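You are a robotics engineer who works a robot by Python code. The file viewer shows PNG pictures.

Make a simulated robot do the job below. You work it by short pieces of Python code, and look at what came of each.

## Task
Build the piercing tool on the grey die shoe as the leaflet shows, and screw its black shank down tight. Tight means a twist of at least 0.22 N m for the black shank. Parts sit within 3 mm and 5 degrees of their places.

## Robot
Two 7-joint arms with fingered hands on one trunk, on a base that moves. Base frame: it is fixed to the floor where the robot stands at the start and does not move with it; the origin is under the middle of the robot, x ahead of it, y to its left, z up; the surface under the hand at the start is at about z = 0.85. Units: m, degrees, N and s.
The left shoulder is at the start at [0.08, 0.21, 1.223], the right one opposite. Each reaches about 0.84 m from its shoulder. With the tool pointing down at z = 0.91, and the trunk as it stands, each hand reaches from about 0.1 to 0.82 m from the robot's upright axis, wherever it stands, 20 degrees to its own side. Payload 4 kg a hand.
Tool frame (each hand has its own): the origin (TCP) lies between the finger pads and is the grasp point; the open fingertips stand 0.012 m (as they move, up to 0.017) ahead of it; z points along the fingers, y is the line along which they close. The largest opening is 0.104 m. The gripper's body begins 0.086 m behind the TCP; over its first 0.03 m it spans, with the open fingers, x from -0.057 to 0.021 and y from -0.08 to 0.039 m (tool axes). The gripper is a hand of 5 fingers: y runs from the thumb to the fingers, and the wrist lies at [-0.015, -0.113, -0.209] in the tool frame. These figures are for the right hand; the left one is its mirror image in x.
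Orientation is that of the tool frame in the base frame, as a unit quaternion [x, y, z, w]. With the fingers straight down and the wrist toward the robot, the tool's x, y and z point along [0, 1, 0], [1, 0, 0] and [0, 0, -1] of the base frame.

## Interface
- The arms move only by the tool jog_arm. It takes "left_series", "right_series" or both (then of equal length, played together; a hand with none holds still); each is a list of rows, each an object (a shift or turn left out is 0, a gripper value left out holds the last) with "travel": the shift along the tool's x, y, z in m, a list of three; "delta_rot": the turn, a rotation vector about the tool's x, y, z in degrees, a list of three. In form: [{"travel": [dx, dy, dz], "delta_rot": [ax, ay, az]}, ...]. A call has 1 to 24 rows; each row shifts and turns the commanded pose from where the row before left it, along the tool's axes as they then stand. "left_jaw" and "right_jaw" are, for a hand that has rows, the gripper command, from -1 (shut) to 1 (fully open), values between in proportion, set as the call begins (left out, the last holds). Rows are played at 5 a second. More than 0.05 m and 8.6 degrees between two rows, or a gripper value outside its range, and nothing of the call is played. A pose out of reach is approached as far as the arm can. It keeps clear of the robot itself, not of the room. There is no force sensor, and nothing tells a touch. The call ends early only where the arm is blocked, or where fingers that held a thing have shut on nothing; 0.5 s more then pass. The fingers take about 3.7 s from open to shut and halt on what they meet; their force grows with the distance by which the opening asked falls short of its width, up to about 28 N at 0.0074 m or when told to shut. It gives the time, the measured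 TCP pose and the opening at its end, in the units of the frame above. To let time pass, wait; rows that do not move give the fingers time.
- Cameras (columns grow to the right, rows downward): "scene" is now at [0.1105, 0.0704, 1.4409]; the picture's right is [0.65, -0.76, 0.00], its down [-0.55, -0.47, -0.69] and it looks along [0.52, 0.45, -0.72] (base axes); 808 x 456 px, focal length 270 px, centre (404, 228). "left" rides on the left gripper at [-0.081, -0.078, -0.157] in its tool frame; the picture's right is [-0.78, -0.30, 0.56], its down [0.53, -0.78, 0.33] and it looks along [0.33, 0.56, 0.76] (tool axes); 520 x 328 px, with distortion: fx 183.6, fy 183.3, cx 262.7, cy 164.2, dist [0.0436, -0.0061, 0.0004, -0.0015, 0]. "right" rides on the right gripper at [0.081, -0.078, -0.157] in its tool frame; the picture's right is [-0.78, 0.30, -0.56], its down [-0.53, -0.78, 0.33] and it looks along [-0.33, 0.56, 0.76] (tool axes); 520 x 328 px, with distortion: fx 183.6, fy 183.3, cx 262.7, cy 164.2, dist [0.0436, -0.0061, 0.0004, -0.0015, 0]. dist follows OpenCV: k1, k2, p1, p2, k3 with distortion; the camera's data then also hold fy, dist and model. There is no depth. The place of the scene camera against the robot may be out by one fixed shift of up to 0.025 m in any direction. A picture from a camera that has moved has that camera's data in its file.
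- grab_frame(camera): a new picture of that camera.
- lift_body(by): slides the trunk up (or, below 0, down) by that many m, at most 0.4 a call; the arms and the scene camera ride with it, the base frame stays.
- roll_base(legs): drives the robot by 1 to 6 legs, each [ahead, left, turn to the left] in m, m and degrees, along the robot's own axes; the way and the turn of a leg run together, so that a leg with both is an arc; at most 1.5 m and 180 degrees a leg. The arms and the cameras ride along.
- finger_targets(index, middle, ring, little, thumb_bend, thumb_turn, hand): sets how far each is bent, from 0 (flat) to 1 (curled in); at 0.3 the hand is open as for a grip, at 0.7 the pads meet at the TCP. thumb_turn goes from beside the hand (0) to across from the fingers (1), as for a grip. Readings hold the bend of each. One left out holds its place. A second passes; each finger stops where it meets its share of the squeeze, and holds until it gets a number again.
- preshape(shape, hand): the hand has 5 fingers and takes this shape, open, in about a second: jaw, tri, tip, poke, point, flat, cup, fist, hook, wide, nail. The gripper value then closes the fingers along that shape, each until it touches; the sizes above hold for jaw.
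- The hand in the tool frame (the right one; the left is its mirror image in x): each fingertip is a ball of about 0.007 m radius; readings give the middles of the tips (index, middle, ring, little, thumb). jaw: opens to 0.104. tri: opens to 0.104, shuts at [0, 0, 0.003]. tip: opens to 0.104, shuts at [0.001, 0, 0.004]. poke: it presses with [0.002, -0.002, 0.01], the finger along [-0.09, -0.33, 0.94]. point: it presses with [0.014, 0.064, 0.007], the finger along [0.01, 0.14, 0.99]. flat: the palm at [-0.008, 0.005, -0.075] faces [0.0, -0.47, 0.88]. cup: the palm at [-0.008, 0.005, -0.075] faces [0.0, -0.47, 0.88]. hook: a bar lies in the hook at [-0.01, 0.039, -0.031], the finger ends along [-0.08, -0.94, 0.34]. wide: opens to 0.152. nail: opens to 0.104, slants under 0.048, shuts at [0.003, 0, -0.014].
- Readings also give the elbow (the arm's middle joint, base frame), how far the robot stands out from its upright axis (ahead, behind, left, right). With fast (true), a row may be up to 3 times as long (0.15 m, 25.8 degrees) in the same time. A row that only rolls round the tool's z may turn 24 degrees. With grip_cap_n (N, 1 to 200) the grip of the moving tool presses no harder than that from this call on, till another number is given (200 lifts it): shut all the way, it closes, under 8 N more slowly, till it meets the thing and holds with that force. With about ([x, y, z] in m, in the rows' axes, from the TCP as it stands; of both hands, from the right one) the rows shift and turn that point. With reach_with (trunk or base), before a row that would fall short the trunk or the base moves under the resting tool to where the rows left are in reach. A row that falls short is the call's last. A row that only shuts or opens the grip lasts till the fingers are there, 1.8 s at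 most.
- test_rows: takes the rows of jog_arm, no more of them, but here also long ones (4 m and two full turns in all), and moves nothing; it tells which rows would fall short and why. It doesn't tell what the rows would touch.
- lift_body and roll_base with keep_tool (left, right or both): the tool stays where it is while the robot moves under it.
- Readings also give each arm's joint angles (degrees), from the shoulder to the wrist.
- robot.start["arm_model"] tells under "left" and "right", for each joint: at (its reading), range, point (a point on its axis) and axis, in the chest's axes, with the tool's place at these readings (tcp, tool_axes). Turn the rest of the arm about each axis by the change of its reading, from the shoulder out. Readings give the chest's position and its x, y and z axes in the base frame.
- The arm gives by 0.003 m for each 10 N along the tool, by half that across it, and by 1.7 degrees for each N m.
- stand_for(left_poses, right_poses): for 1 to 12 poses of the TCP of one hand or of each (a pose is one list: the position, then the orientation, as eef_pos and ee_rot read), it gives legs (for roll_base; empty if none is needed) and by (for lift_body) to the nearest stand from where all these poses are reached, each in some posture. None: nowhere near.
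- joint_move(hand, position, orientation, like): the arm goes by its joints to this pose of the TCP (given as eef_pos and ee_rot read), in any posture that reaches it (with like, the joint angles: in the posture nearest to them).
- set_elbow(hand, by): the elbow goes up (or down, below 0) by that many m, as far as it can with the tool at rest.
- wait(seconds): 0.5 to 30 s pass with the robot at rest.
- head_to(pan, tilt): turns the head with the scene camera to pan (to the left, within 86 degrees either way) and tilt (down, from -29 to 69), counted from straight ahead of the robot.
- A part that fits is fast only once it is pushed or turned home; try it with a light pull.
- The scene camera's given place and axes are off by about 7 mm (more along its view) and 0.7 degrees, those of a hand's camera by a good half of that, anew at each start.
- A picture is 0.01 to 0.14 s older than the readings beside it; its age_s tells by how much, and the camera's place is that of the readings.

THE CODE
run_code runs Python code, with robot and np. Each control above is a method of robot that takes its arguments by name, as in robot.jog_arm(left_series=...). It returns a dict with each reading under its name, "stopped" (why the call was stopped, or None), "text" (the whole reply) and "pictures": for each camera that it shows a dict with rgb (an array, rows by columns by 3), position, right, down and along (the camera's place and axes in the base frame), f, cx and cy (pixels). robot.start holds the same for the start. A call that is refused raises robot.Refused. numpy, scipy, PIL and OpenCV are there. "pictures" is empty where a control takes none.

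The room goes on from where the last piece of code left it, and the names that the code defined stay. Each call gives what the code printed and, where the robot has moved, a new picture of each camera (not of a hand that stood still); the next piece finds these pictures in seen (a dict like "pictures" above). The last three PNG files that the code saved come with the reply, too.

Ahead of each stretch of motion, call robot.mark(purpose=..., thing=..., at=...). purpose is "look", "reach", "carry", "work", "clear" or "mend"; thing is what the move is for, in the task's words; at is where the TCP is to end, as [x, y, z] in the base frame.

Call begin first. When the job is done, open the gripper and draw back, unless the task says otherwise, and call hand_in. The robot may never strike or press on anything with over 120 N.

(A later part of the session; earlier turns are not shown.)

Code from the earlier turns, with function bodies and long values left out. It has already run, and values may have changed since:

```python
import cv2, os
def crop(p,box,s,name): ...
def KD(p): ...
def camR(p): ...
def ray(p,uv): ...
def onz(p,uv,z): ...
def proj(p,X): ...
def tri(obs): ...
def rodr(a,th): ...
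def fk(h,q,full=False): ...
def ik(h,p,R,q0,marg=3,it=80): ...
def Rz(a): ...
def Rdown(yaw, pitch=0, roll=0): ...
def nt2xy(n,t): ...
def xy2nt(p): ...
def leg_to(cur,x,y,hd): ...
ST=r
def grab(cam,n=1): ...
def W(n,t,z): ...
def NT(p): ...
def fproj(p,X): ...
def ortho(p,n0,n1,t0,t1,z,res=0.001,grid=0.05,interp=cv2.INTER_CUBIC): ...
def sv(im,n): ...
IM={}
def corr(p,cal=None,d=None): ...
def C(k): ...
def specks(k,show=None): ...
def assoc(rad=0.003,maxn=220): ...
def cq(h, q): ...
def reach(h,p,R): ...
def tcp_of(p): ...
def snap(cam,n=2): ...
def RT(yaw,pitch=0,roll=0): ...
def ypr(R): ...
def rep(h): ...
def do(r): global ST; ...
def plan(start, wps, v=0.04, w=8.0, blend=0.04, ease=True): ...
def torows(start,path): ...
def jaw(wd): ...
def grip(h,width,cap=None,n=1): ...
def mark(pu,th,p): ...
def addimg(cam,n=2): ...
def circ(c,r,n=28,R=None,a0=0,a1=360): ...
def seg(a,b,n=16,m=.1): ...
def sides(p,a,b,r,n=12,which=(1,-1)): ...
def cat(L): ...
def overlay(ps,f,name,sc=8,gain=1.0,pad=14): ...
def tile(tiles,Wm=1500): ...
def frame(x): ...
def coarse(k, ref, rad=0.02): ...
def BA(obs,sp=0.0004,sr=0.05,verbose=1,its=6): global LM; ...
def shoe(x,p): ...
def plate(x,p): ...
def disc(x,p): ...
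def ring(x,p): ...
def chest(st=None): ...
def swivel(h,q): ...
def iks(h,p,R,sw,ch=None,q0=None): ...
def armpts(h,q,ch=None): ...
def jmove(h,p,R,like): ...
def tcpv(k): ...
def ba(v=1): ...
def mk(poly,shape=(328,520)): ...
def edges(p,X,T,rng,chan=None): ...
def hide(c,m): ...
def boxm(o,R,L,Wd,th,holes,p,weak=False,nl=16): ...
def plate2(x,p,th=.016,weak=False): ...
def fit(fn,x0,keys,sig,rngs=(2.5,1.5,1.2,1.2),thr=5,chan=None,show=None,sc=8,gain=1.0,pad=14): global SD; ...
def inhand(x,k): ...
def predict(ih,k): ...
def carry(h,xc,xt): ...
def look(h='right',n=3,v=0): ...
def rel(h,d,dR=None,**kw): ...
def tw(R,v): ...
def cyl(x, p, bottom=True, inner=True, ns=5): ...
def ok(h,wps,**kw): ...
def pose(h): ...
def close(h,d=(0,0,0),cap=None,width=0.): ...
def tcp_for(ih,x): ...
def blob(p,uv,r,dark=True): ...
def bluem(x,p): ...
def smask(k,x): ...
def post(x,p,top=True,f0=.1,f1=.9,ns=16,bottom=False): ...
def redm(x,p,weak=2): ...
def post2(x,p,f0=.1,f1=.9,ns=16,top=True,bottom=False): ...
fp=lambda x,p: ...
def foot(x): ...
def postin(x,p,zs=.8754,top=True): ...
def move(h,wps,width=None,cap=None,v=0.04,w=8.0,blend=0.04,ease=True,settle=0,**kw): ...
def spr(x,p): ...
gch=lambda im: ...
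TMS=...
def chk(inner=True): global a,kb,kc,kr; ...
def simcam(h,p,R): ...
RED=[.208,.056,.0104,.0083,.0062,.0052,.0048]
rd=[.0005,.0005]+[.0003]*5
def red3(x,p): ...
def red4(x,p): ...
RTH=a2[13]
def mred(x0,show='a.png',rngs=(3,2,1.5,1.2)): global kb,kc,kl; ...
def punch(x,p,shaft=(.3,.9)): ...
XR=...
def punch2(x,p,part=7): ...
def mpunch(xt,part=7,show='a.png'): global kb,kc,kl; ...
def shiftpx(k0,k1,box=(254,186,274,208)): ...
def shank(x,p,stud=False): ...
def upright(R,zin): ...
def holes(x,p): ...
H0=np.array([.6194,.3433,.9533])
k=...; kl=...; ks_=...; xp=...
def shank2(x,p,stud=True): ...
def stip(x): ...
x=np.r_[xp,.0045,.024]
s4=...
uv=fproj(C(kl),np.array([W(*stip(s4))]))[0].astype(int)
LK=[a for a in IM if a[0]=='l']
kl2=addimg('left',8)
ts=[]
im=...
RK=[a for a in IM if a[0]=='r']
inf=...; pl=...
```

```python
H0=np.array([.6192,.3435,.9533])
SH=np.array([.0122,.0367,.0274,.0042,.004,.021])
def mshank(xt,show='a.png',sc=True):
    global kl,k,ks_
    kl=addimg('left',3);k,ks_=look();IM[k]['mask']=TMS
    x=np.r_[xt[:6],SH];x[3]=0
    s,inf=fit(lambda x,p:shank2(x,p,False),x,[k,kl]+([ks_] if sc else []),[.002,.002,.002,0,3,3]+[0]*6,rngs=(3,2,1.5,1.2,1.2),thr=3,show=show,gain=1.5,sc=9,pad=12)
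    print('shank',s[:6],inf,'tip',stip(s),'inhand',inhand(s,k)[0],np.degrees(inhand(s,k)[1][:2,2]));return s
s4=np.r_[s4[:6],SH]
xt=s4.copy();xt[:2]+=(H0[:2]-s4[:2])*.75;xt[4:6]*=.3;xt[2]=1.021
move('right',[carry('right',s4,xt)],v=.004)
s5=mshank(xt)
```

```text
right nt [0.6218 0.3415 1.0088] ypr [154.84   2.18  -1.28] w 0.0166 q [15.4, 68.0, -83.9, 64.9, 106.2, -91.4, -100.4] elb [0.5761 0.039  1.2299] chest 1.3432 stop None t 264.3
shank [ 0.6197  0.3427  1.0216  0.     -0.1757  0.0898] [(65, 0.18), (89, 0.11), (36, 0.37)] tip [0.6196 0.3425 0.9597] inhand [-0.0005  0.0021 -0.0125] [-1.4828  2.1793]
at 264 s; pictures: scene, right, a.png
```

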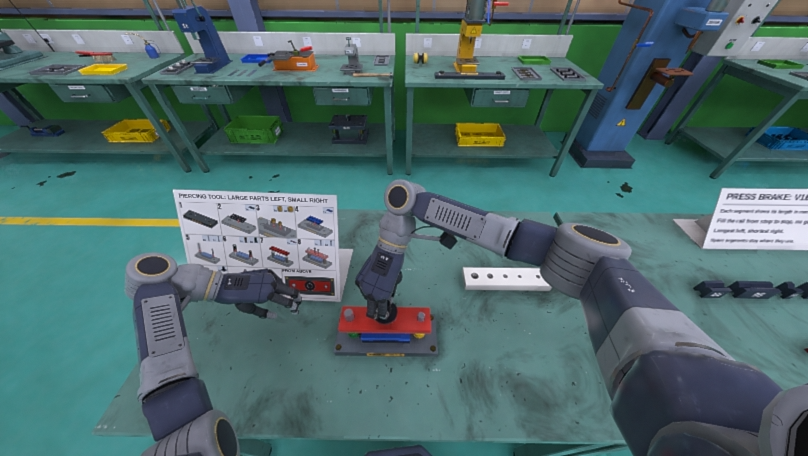

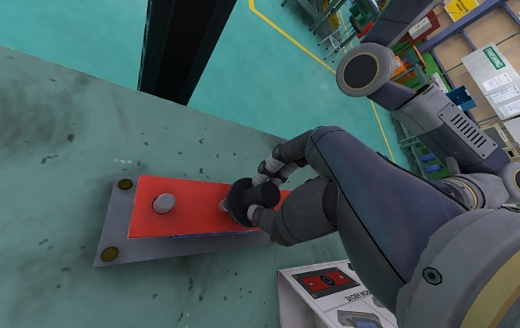

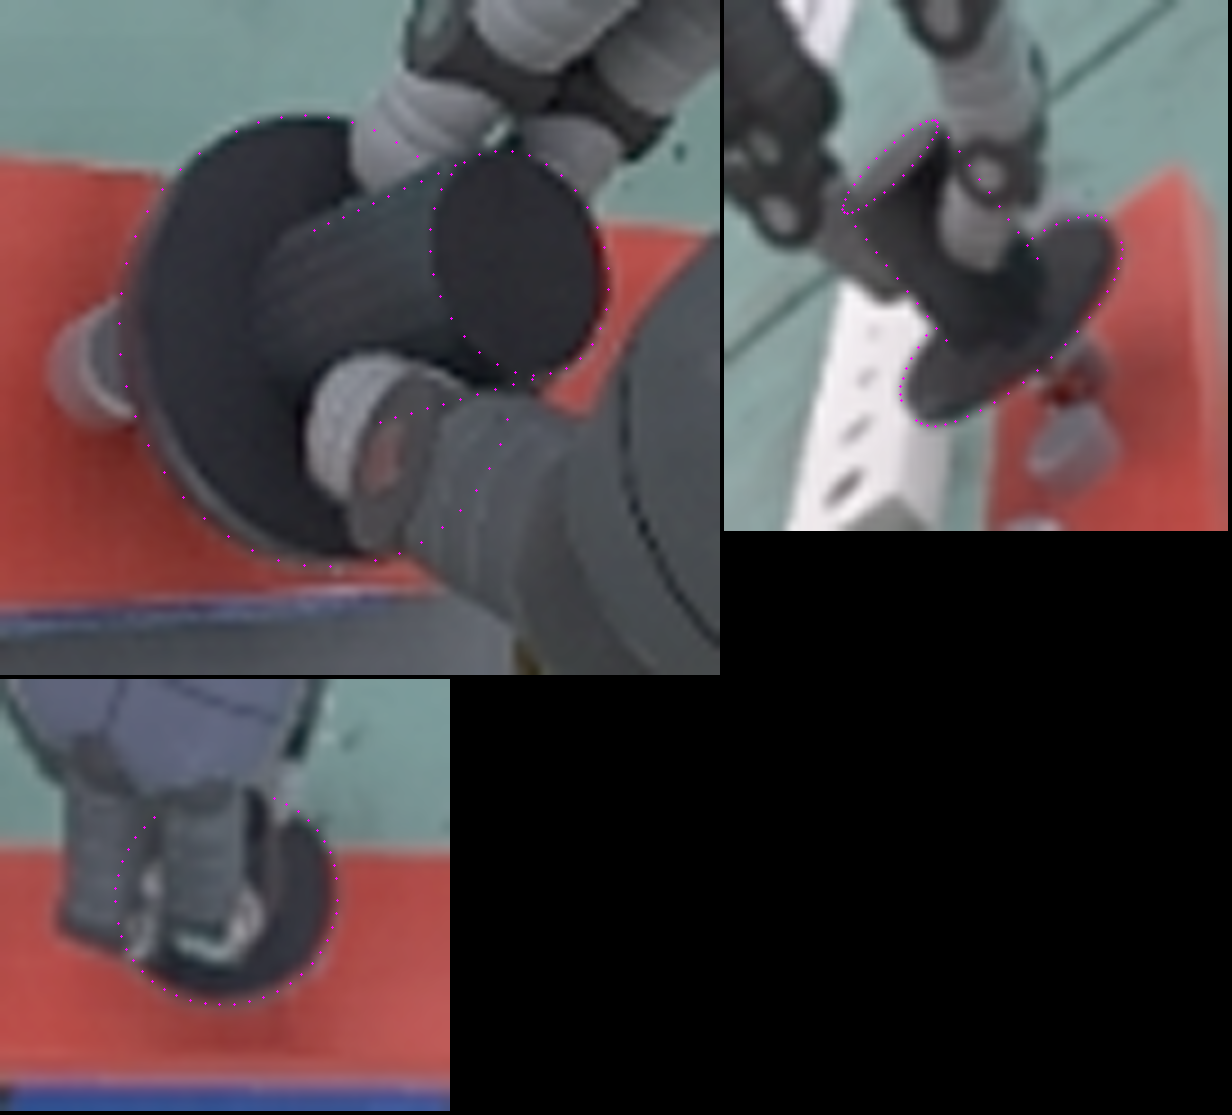

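```python
def mplate(ks=None,show=None):
    ks=ks or [k,kl,ks_]
    xr,inf=fit(pl,XR,ks,[.001,.001,.003,.5,1,1]+[0]*8,rngs=(3,2,1.5,1.2,1.2),show=show,sc=5,gain=1.2)
    xl,_=fit(pl,XR,[kl],[.0005,0,.003,.3,0,0]+[0]*8,rngs=(3,2,1.5,1.2,1.2))
    print('plate',xr[:6],inf,'left only',xl[:4]);return xr
mplate()
rel('right',[-.0003,.0009,-.005],v=.003)
xt=s5.copy();xt[2]-=.005
s6=mshank(xt);mplate();
```

```text
plate [ 0.6195  0.3437  0.953   0.4154  0.0473 -0.2747] [(64, 0.29), (74, 0.2), (94, 0.25)] left only [0.6197 0.3437 0.9532 0.46  ]
right nt [0.6209 0.3434 1.0043] ypr [154.9    2.16  -1.29] w 0.0166 q [15.1, 68.3, -85.2, 64.5, 107.0, -90.4, -100.9] elb [0.5764 0.038  1.2314] chest 1.3428 stop None t 265.2
shank [ 0.6191  0.3441  1.0169  0.     -0.0198 -0.0194] [(62, 0.19), (91, 0.11), (34, 0.36)] tip [0.6191 0.3441 0.955 ] inhand [-0.0005  0.002  -0.0126] [-1.261   2.1886]
plate [ 0.6195  0.3437  0.953   0.4021 -0.0571 -0.3254] [(61, 0.21), (76, 0.2), (91, 0.21)] left only [0.6198 0.3437 0.9532 0.5056]
at 265 s; pictures: scene, right, a.png
```

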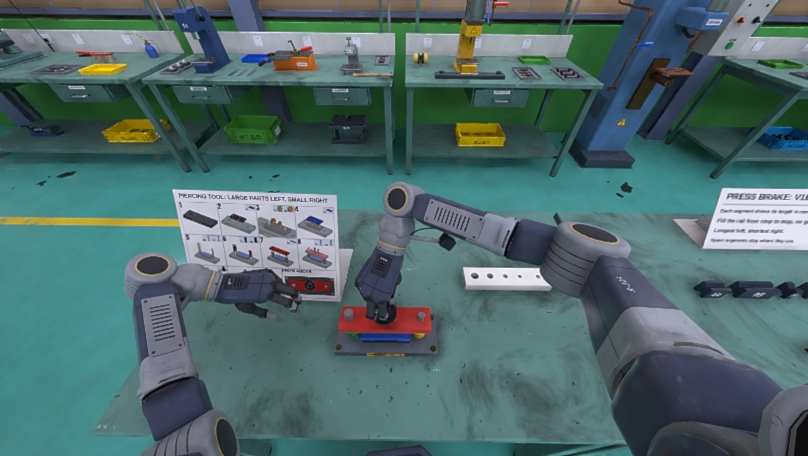

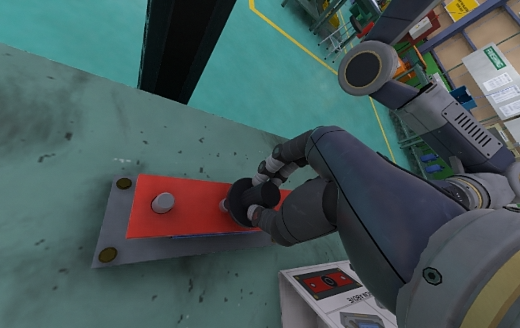

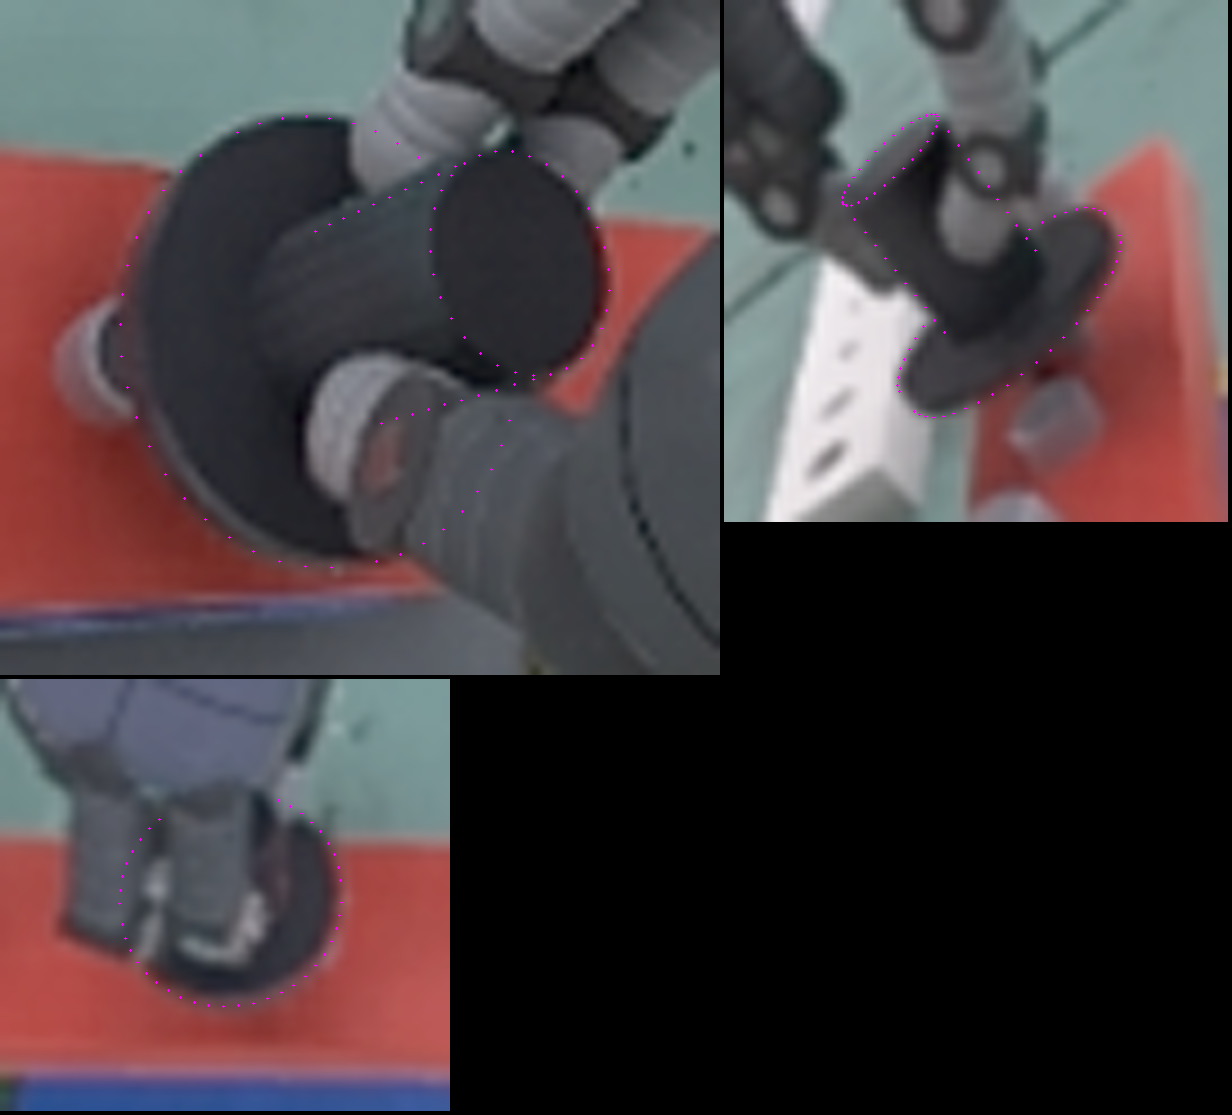

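```python
rel('right',[.0001,-.0002,-.006],v=.002)
xt=s6.copy();xt[2]-=.006
s7=mshank(xt);mplate();print(ST['right_fingertips'])
```

```text
right nt [0.621  0.3423 0.9977] ypr [154.87   2.    -1.22] w 0.017 q [15.1, 67.7, -85.4, 64.1, 106.4, -90.0, -101.3] elb [0.5784 0.0421 1.228 ] chest 1.3429 stop None t 266.3
shank [ 0.6195  0.3441  1.0113  0.     -1.2167 -0.0866] [(63, 0.2), (85, 0.19), (39, 0.4)] tip [0.6196 0.3428 0.9494] inhand [-0.0013  0.0023 -0.0127] [-2.3041  2.6769]
plate [ 0.6195  0.3435  0.953   0.3277 -0.1701 -0.3575] [(56, 0.18), (75, 0.2), (96, 0.3)] left only [0.6195 0.3437 0.9531 0.5027]
[[0.0088, 0.0147, 0.0034], [-0.0086, 0.0162, 0.0041], [-0.0245, -0.005, -0.0663], [-0.0374, -0.0061, -0.0708], [-0.0006, -0.0165, 0.0023]]
at 266 s; pictures: scene, right, a.png
```

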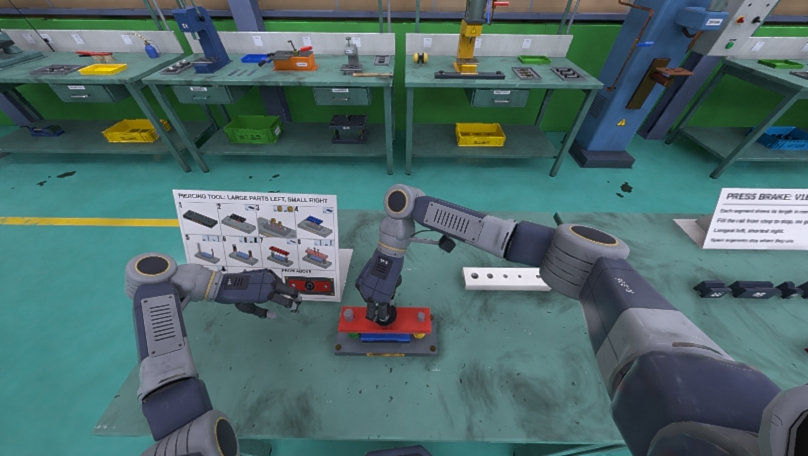

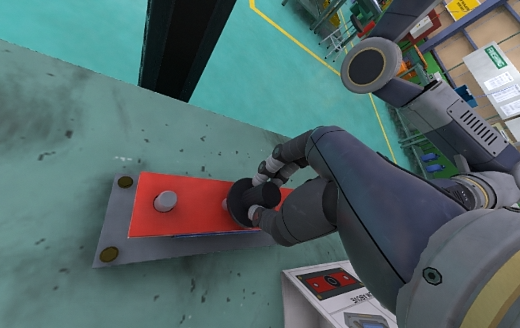

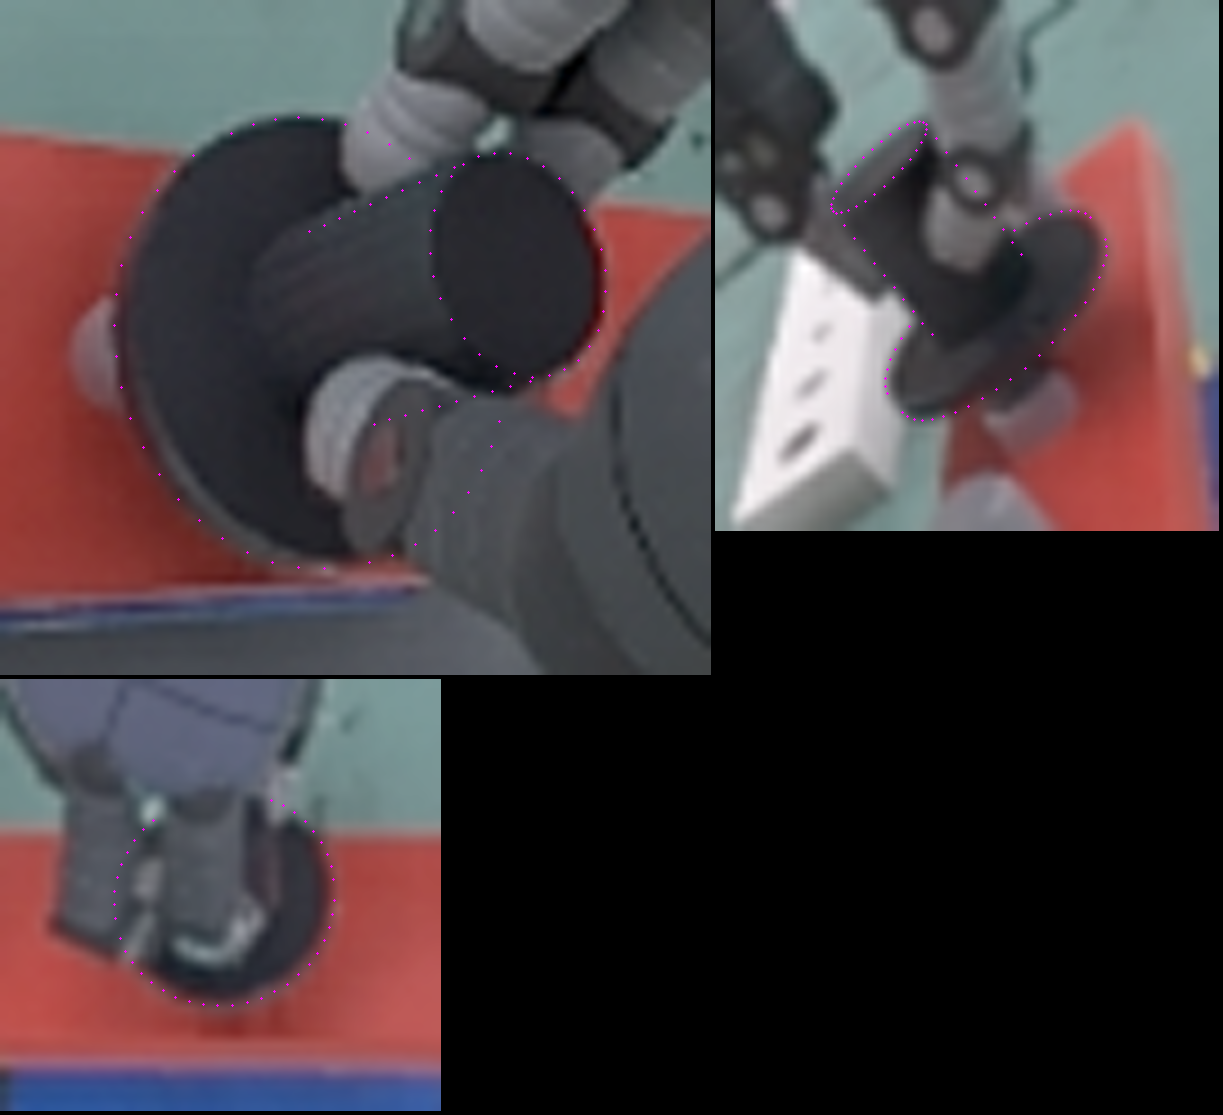

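```python
rel('right',[0,0,-.004],v=.002)
xt=s7.copy();xt[2]-=.003
s8=mshank(xt);mplate();print(ST['right_fingertips'])
```

```text
right nt [0.6207 0.3422 0.9971] ypr [154.83   1.98  -1.26] w 0.0171 q [15.0, 67.6, -85.3, 63.8, 106.4, -90.1, -101.6] elb [0.5792 0.0409 1.2278] chest 1.3431 stop None t 267.0
shank [ 0.6196  0.344   1.0114  0.     -0.9861  0.0918] [(62, 0.22), (86, 0.11), (39, 0.4)] tip [0.6195 0.3429 0.9495] inhand [-0.0013  0.0021 -0.0132] [-2.2507  2.3825]
plate [ 0.6194  0.3435  0.9531  0.2885 -0.0908 -0.281 ] [(57, 0.19), (72, 0.23), (93, 0.22)] left only [0.6195 0.3437 0.9534 0.525 ]
[[0.0093, 0.0165, 0.0049], [-0.0088, 0.0171, 0.0032], [-0.0245, -0.005, -0.0663], [-0.0374, -0.0061, -0.0708], [-0.0006, -0.0165, 0.0023]]
at 267 s; pictures: scene, a.png
```

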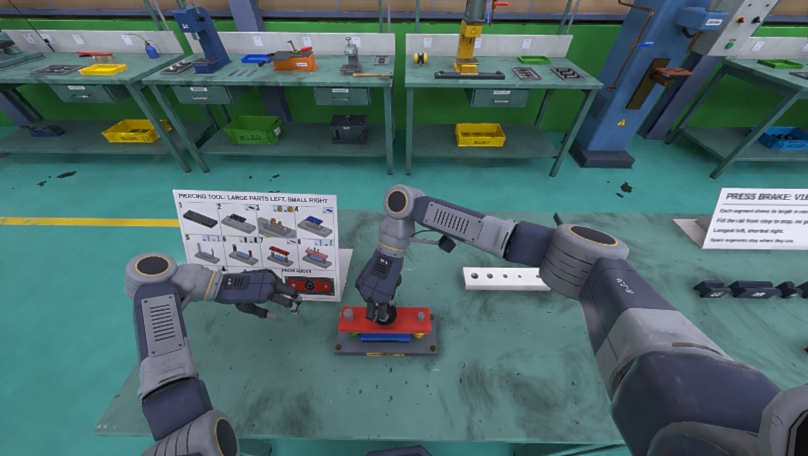

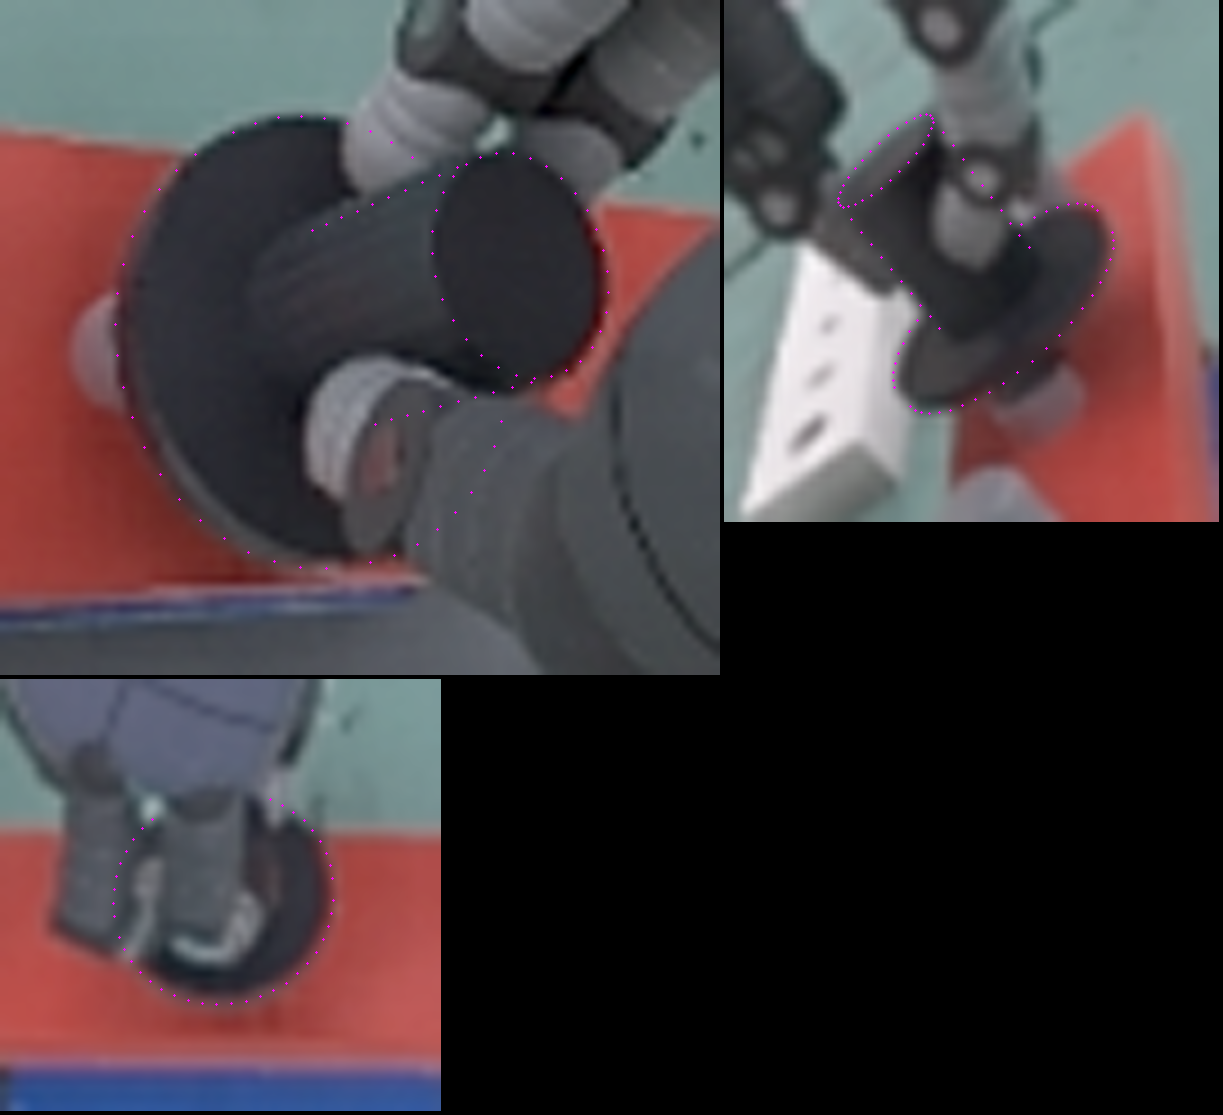

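```python
k8=addimg('scene',8);ba(0)
for t0,r0 in [(.0925,.011),(.0465,.009),(.003,.0065),(-.0378,.005),(-.092,.005)]:
    h,inf=fit(disc,[.7918,t0,.879,r0],[k8],[.003,.003,0,.002],rngs=(3,2,1.5,1.2));print(h,inf)
crop(IM[k8],(455,255,565,300),10,'a.png')
# left camera picture of the stud a little earlier
ts=[]
for a in [kl2]+[a for a in IM if a[0]=='l'][-4:-1]:
    im=IM[a]['rgb'][uv[1]-14:uv[1]+12,uv[0]-13:uv[0]+11].astype(float)
    t_=cv2.resize((255*(im/255.)**(1/1.6)).astype(np.uint8),None,fx=24,fy=24,interpolation=cv2.INTER_LANCZOS4)
    ts.append(t_)
sv(tile(ts),'b.png')
```

```text
[0.7909 0.0949 0.879  0.0104] [(24, 0.02)]
[0.7911 0.0499 0.879  0.0085] [(24, 0.01)]
[0.7914 0.005  0.879  0.0061] [(24, 0.1)]
[ 0.791  -0.0374  0.879   0.0047] [(24, 0.08)]
[ 0.7919 -0.091   0.879   0.0052] [(22, 0.06)]
at 267 s; pictures: a.png, b.png
```

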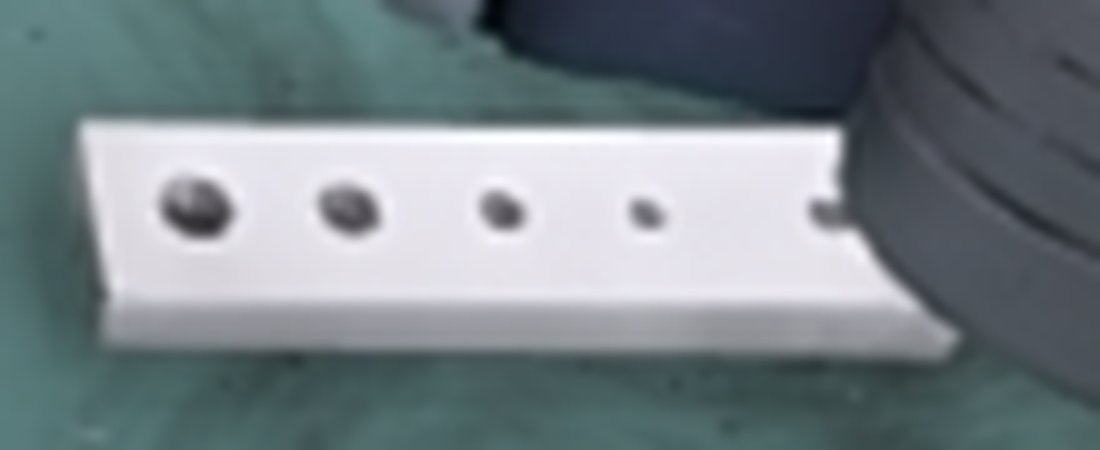

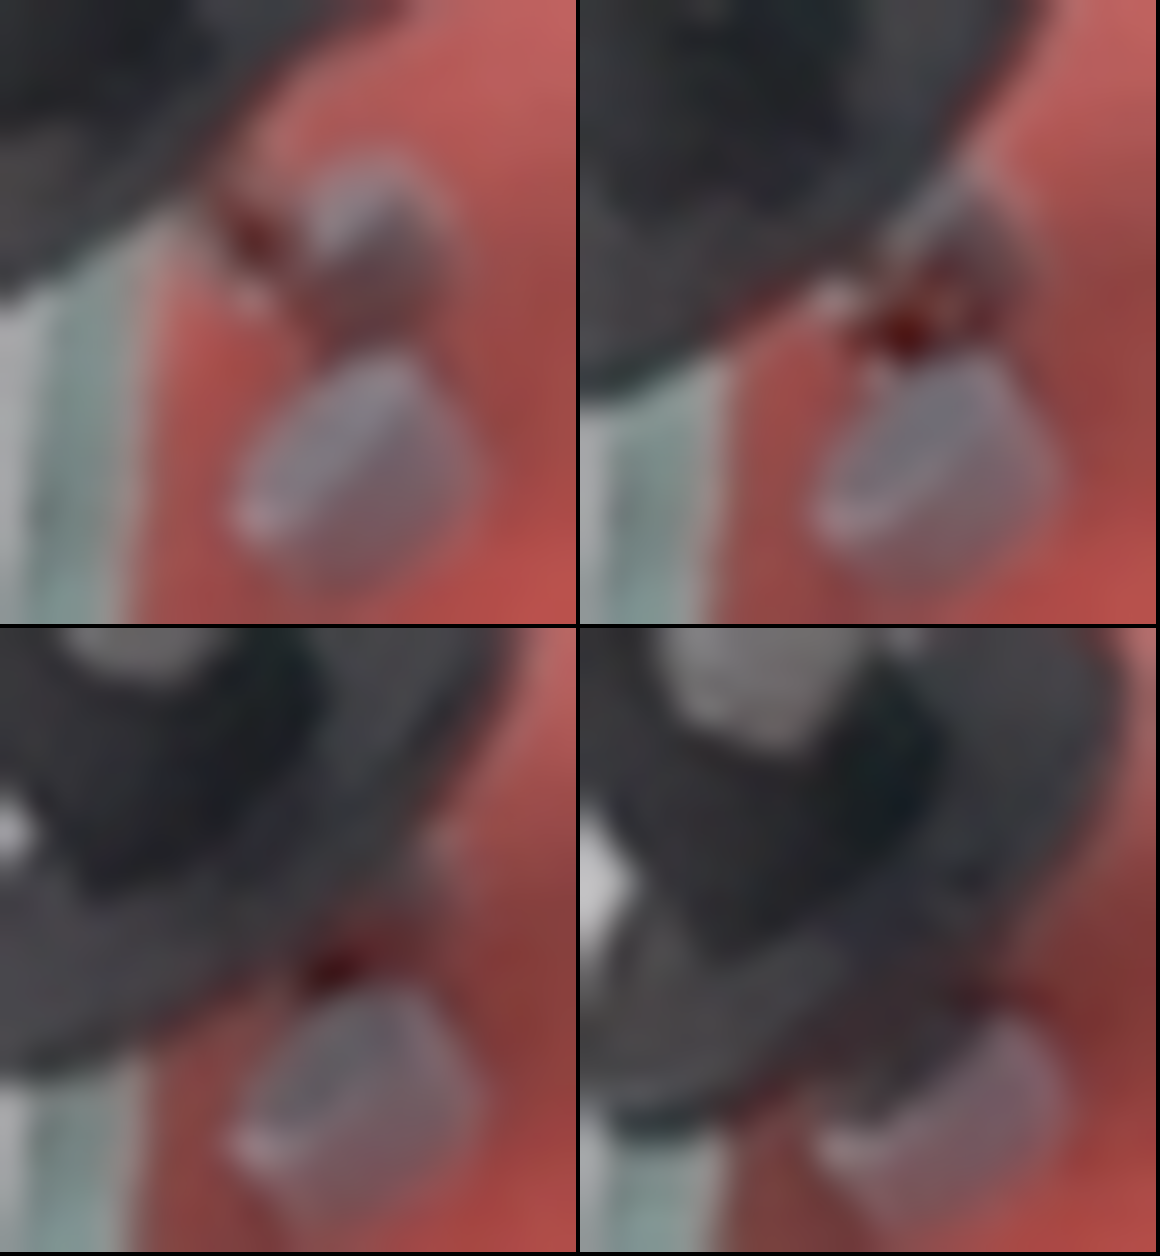

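```python
def turn(dyaw,dz=0,ct=(-.0006,.0014,.0035),w=8.,shift=(0,0),**kw):
    p,R=pose('right');c=p+R@np.array(ct)
    n=int(np.ceil(abs(dyaw)/w))+1;st=np.ones(n);st[0]=st[-1]=.5;f=np.cumsum(st)/st.sum()
    path=[(c+Rz(dyaw*a)@(p-c)+W(*shift,0)*min(1,a*3)+[0,0,dz*a],Rz(dyaw*a)@R) for a in f]
    r=do(robot.jog_arm(right_series=torows((p,R),path),**kw));rep('right');print(ST['right_fingertips'],ST['right_bend'])
    if r['stopped']:print(r['text'])
mark('work','black shank',pose('right')[0]-[0,0,.002])
turn(-75,0)
s9=mshank(s8);mplate();
```

```text
right nt [0.6185 0.3419 0.9974] ypr [80.29  2.28 -0.91] w 0.017 q [41.8, 59.2, -96.4, 100.7, 68.0, -51.6, -16.4] elb [ 0.5078 -0.0605  1.1947] chest 1.3449 stop None t 269.6
[[0.0085, 0.0149, 0.0039], [-0.0088, 0.0171, 0.0032], [-0.0245, -0.005, -0.0663], [-0.0374, -0.0061, -0.0708], [-0.0006, -0.0165, 0.0023]] [0.64, 0.63, 1.0, 1.0, 0.63, 1.0]
shank [ 0.62    0.3438  1.0108  0.     -1.0626  0.5905] [(58, 0.2), (80, 0.21), (35, 0.51)] tip [0.6193 0.3427 0.9489] inhand [-0.0016  0.0025 -0.0131] [-1.2945  3.4654]
plate [ 0.6194  0.3434  0.953   0.4187  0.0137 -0.1636] [(80, 0.19), (73, 0.19), (79, 0.3)] left only [0.6195 0.3437 0.9532 0.4933]
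at 270 s; pictures: scene, right, a.png
```

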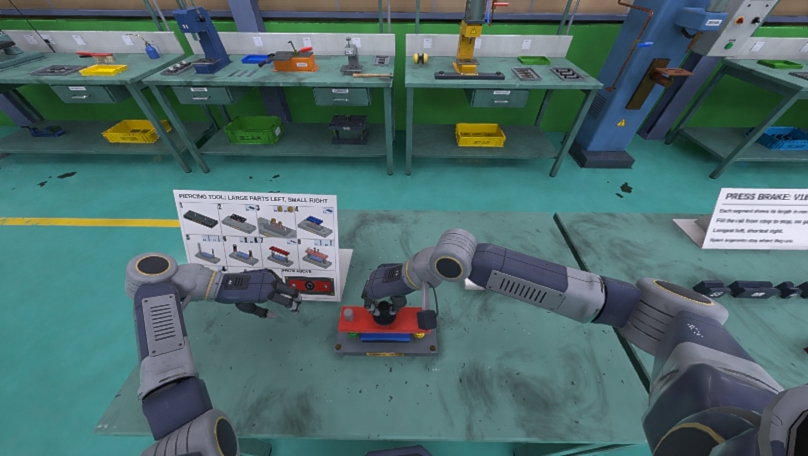

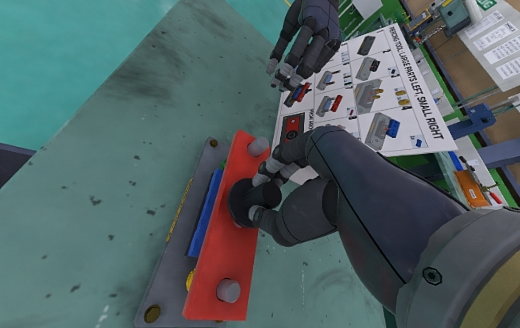

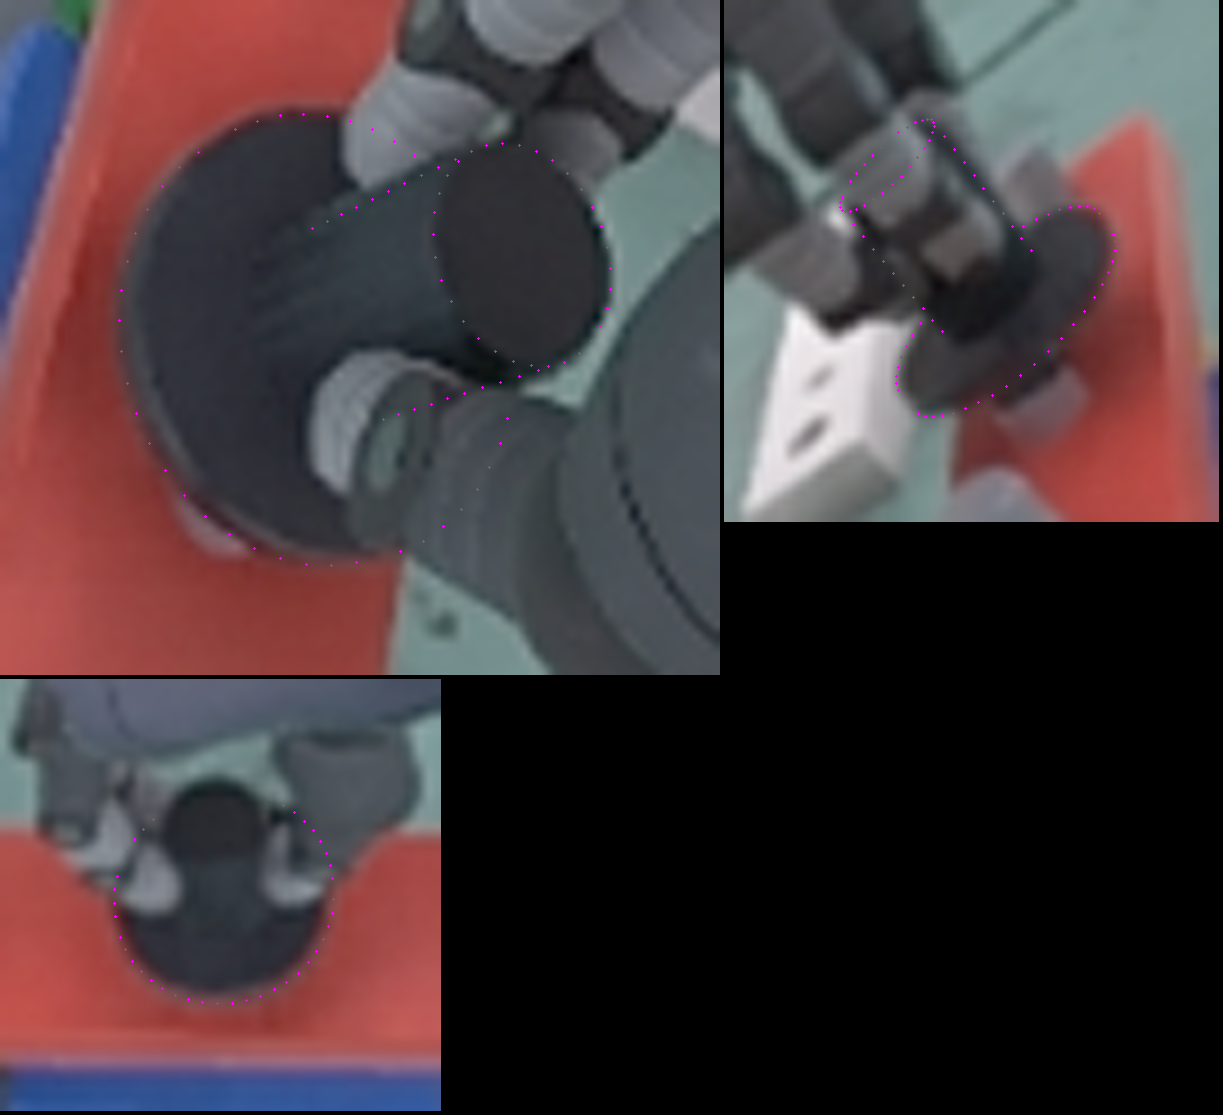

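```python
kl9=kl
turn(-95,0)
s10=mshank(s9,sc=False);mplate([k,kl]);
def flz(kk):
    def fl(x,p):
        A=shank(x,p);return hide(A,np.arange(len(A[0]))<52)
    x=np.r_[.6195,.3437,1.009,0,-.5,0,SH]
    a,inf=fit(fl,x,[kk],[.002,0,.004,0,1,1]+[0]*6,rngs=(3,2,1.5,1.2,1.2),thr=3);return a[:6],inf
for kk in [a for a in IM if a[0]=='l'][-5:]: print(kk,flz(kk))
```

```text
right nt [0.6176 0.3453 0.9969] ypr [-14.75   2.72  -0.99] w 0.017 q [5.8, 35.0, -74.0, 100.6, -6.7, -109.9, 84.3] elb [0.473  0.0819 1.0934] chest 1.3443 stop None t 272.5
[[0.0093, 0.0159, 0.004], [-0.009, 0.0164, 0.0037], [-0.0245, -0.005, -0.0663], [-0.0374, -0.0061, -0.0708], [-0.0012, -0.016, 0.0019]] [0.63, 0.63, 1.0, 1.0, 0.63, 1.0]
shank [0.6193 0.3436 1.0107 0.     0.198  0.1443] [(66, 0.34), (82, 0.19)] tip [0.6192 0.3438 0.9488] inhand [-0.001   0.0031 -0.0131] [-1.1494  2.8837]
plate [ 0.6191  0.3434  0.9534  0.3267 -0.2234  0.0106] [(50, 0.11), (70, 0.11)] left only [0.6192 0.3437 0.9532 0.4551]
l232 (array([ 0.6218,  0.3437,  1.0127,  0.    , -8.115 ,  0.0114]), [(29, 0.33)])
l235 (array([ 0.6199,  0.3437,  1.011 ,  0.    , -1.2435,  0.1004]), [(36, 0.1)])
l238 (array([ 0.6194,  0.3437,  1.0112,  0.    , -0.758 , -0.1133]), [(39, 0.1)])
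l242 (array([ 0.6196,  0.3437,  1.0106,  0.    , -1.2596, -0.0699]), [(38, 0.12)])
l245 (array([ 0.6193,  0.3437,  1.0104,  0.    , -0.9761, -0.2213]), [(35, 0.11)])
at 272 s; pictures: scene, right, a.png
```

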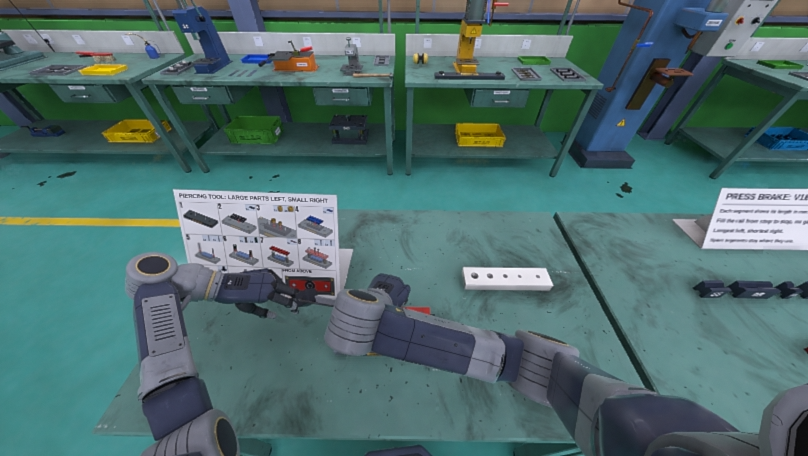

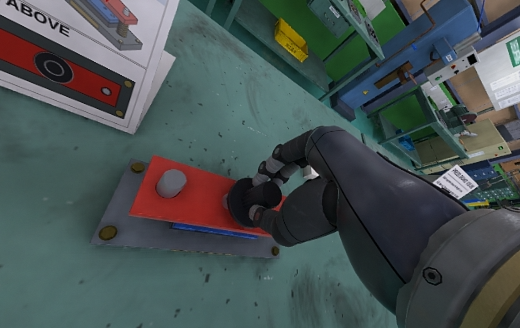

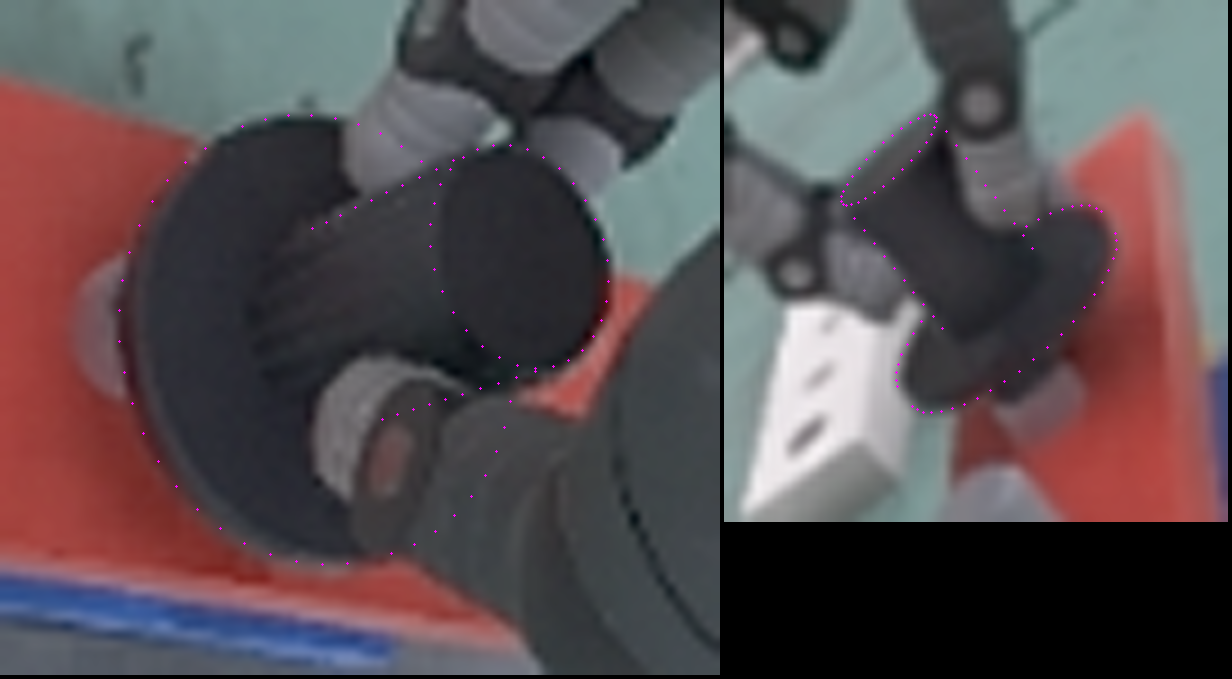

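```python
grip('right',.038)
s11=mshank(s10,sc=False);print(flz(kl));mplate([k,kl]);print(NT(tcpv(k)[0]))
```

```text
right nt [0.6165 0.3457 0.9932] ypr [-14.98   2.65  -1.35] w 0.0376 q [5.9, 34.7, -74.3, 100.1, -6.9, -109.6, 84.5] elb [0.4755 0.0836 1.0923] chest 1.3443 stop None t 274.0
[[0.008, 0.0264, 0.0043], [-0.0088, 0.0259, 0.0048], [-0.0253, -0.0068, -0.0582], [-0.0366, -0.0085, -0.0633], [-0.001, -0.0264, 0.0028]] [0.55, 0.55, 0.96, 0.97, 0.56, 1.0]
shank [ 0.6192  0.3435  1.0106  0.      0.3295 -0.2584] [(62, 0.19), (80, 0.25)] tip [0.6195 0.3438 0.9487] inhand [-0.0011  0.0032 -0.0172] [-1.7385  2.5198]
(array([ 0.6196,  0.3437,  1.0103,  0.    , -0.8709, -0.2942]), [(30, 0.13)])
plate [0.6196 0.3435 0.9528 0.4406 0.0927 0.4711] [(49, 0.12), (70, 0.11)] left only [0.6195 0.3437 0.9529 0.4467]
[0.6171 0.3448 0.9933]
at 274 s; pictures: scene, right, a.png
```

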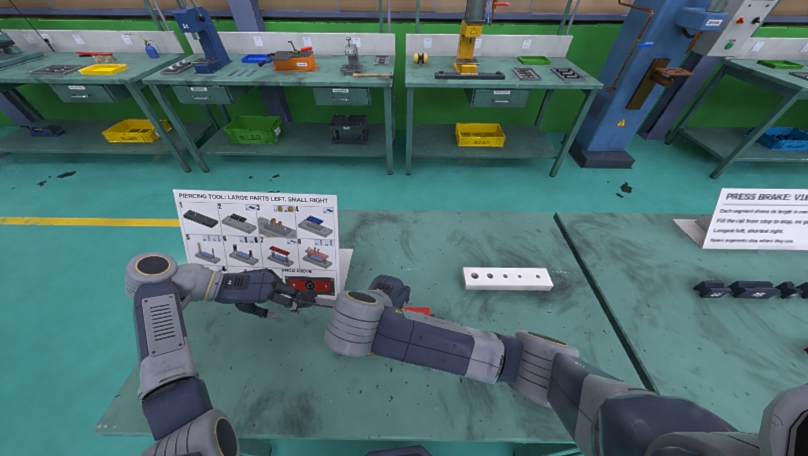

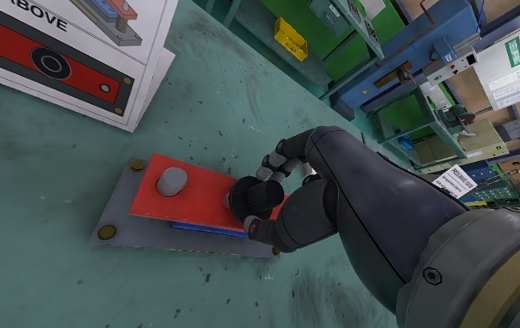

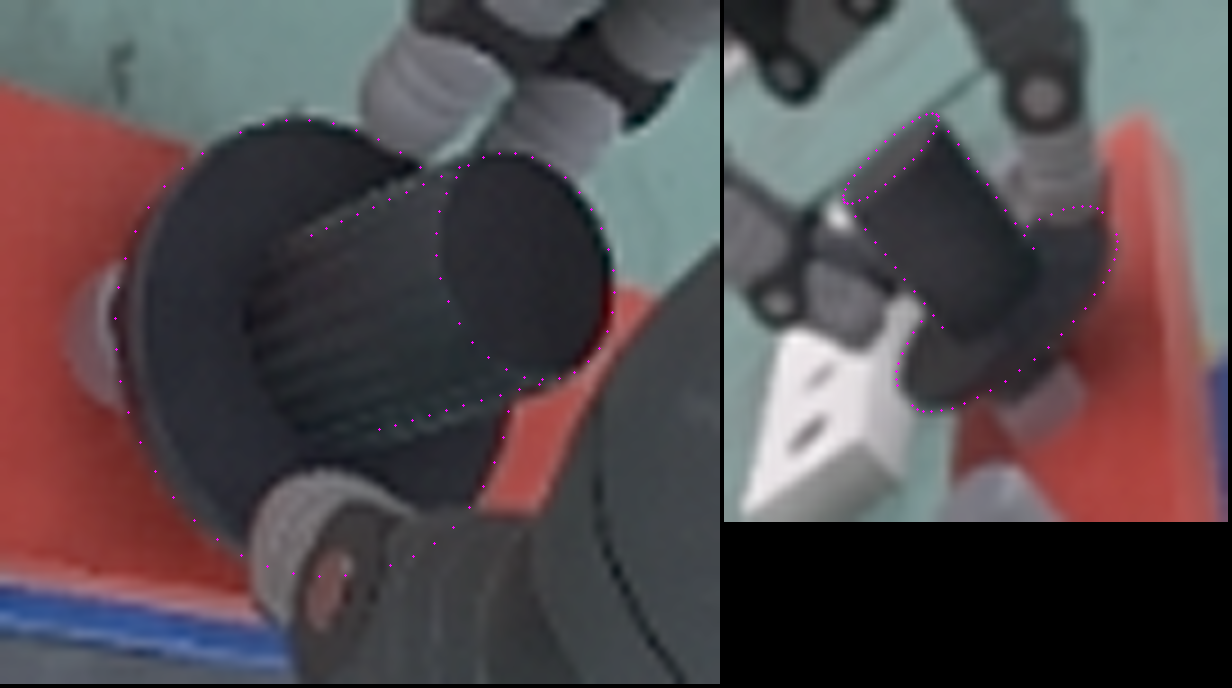

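```python
CT=np.array([-.0005,.0018,0.])
def spin(yaw1,c_end=None,dz=0,w=14.):
    # turn about the shank's axis to yaw1; the first row also stands the tool upright and centres it
    p,R=pose('right');c=p+R@CT;y0=ypr(R)[0];y0=y0+360 if y0<-100 else y0
    rows=[];sg=np.sign(yaw1-y0)
    if c_end is not None:
        y0+=sg*5;rows=torows((c,R),[(c_end,RT(y0))])
        n=int(np.ceil(abs(yaw1-y0)/w+.75));st=np.ones(n);st[0]=.75;st[-1]=.5
    else:
        y0+=sg*5;rows=[{'travel':[0,0,float(-dz)],'delta_rot':[0,0,float(-sg*5)]}]
        n=int(np.ceil(abs(yaw1-y0)/w+.5));st=np.ones(n);st[-1]=.5
    rows+=[{'delta_rot':[0,0,round(float(-(yaw1-y0)*a/st.sum()),3)]} for a in st]
    r=do(robot.jog_arm(right_series=rows,about=[float(a) for a in CT]));rep('right')
    if r['stopped']:print(r['text'])
    return r['stopped']
spin(180,W(H0[0],H0[1],.9965))
s12=mshank(s11);print(flz(kl));print(NT(tcpv(k)[0]))
```

```text
right nt [0.6213 0.3437 0.9962] ypr [-179.91    0.23   -0.38] w 0.0373 q [4.3, 69.7, -84.1, 55.0, 101.6, -102.7, -120.9] elb [0.5894 0.0907 1.2362] chest 1.3426 stop None t 277.7
shank [ 0.6196  0.3441  1.0105  0.     -0.9691 -0.0139] [(64, 0.21), (82, 0.15), (30, 0.29)] tip [0.6196 0.3431 0.9486] inhand [-0.001   0.002  -0.0138] [-1.3007  0.2802]
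(array([ 0.6197,  0.3437,  1.0104,  0.    , -0.6909,  0.0057]), [(36, 0.11)])
[0.6215 0.3432 0.9967]
at 278 s; pictures: scene, right, a.png
```

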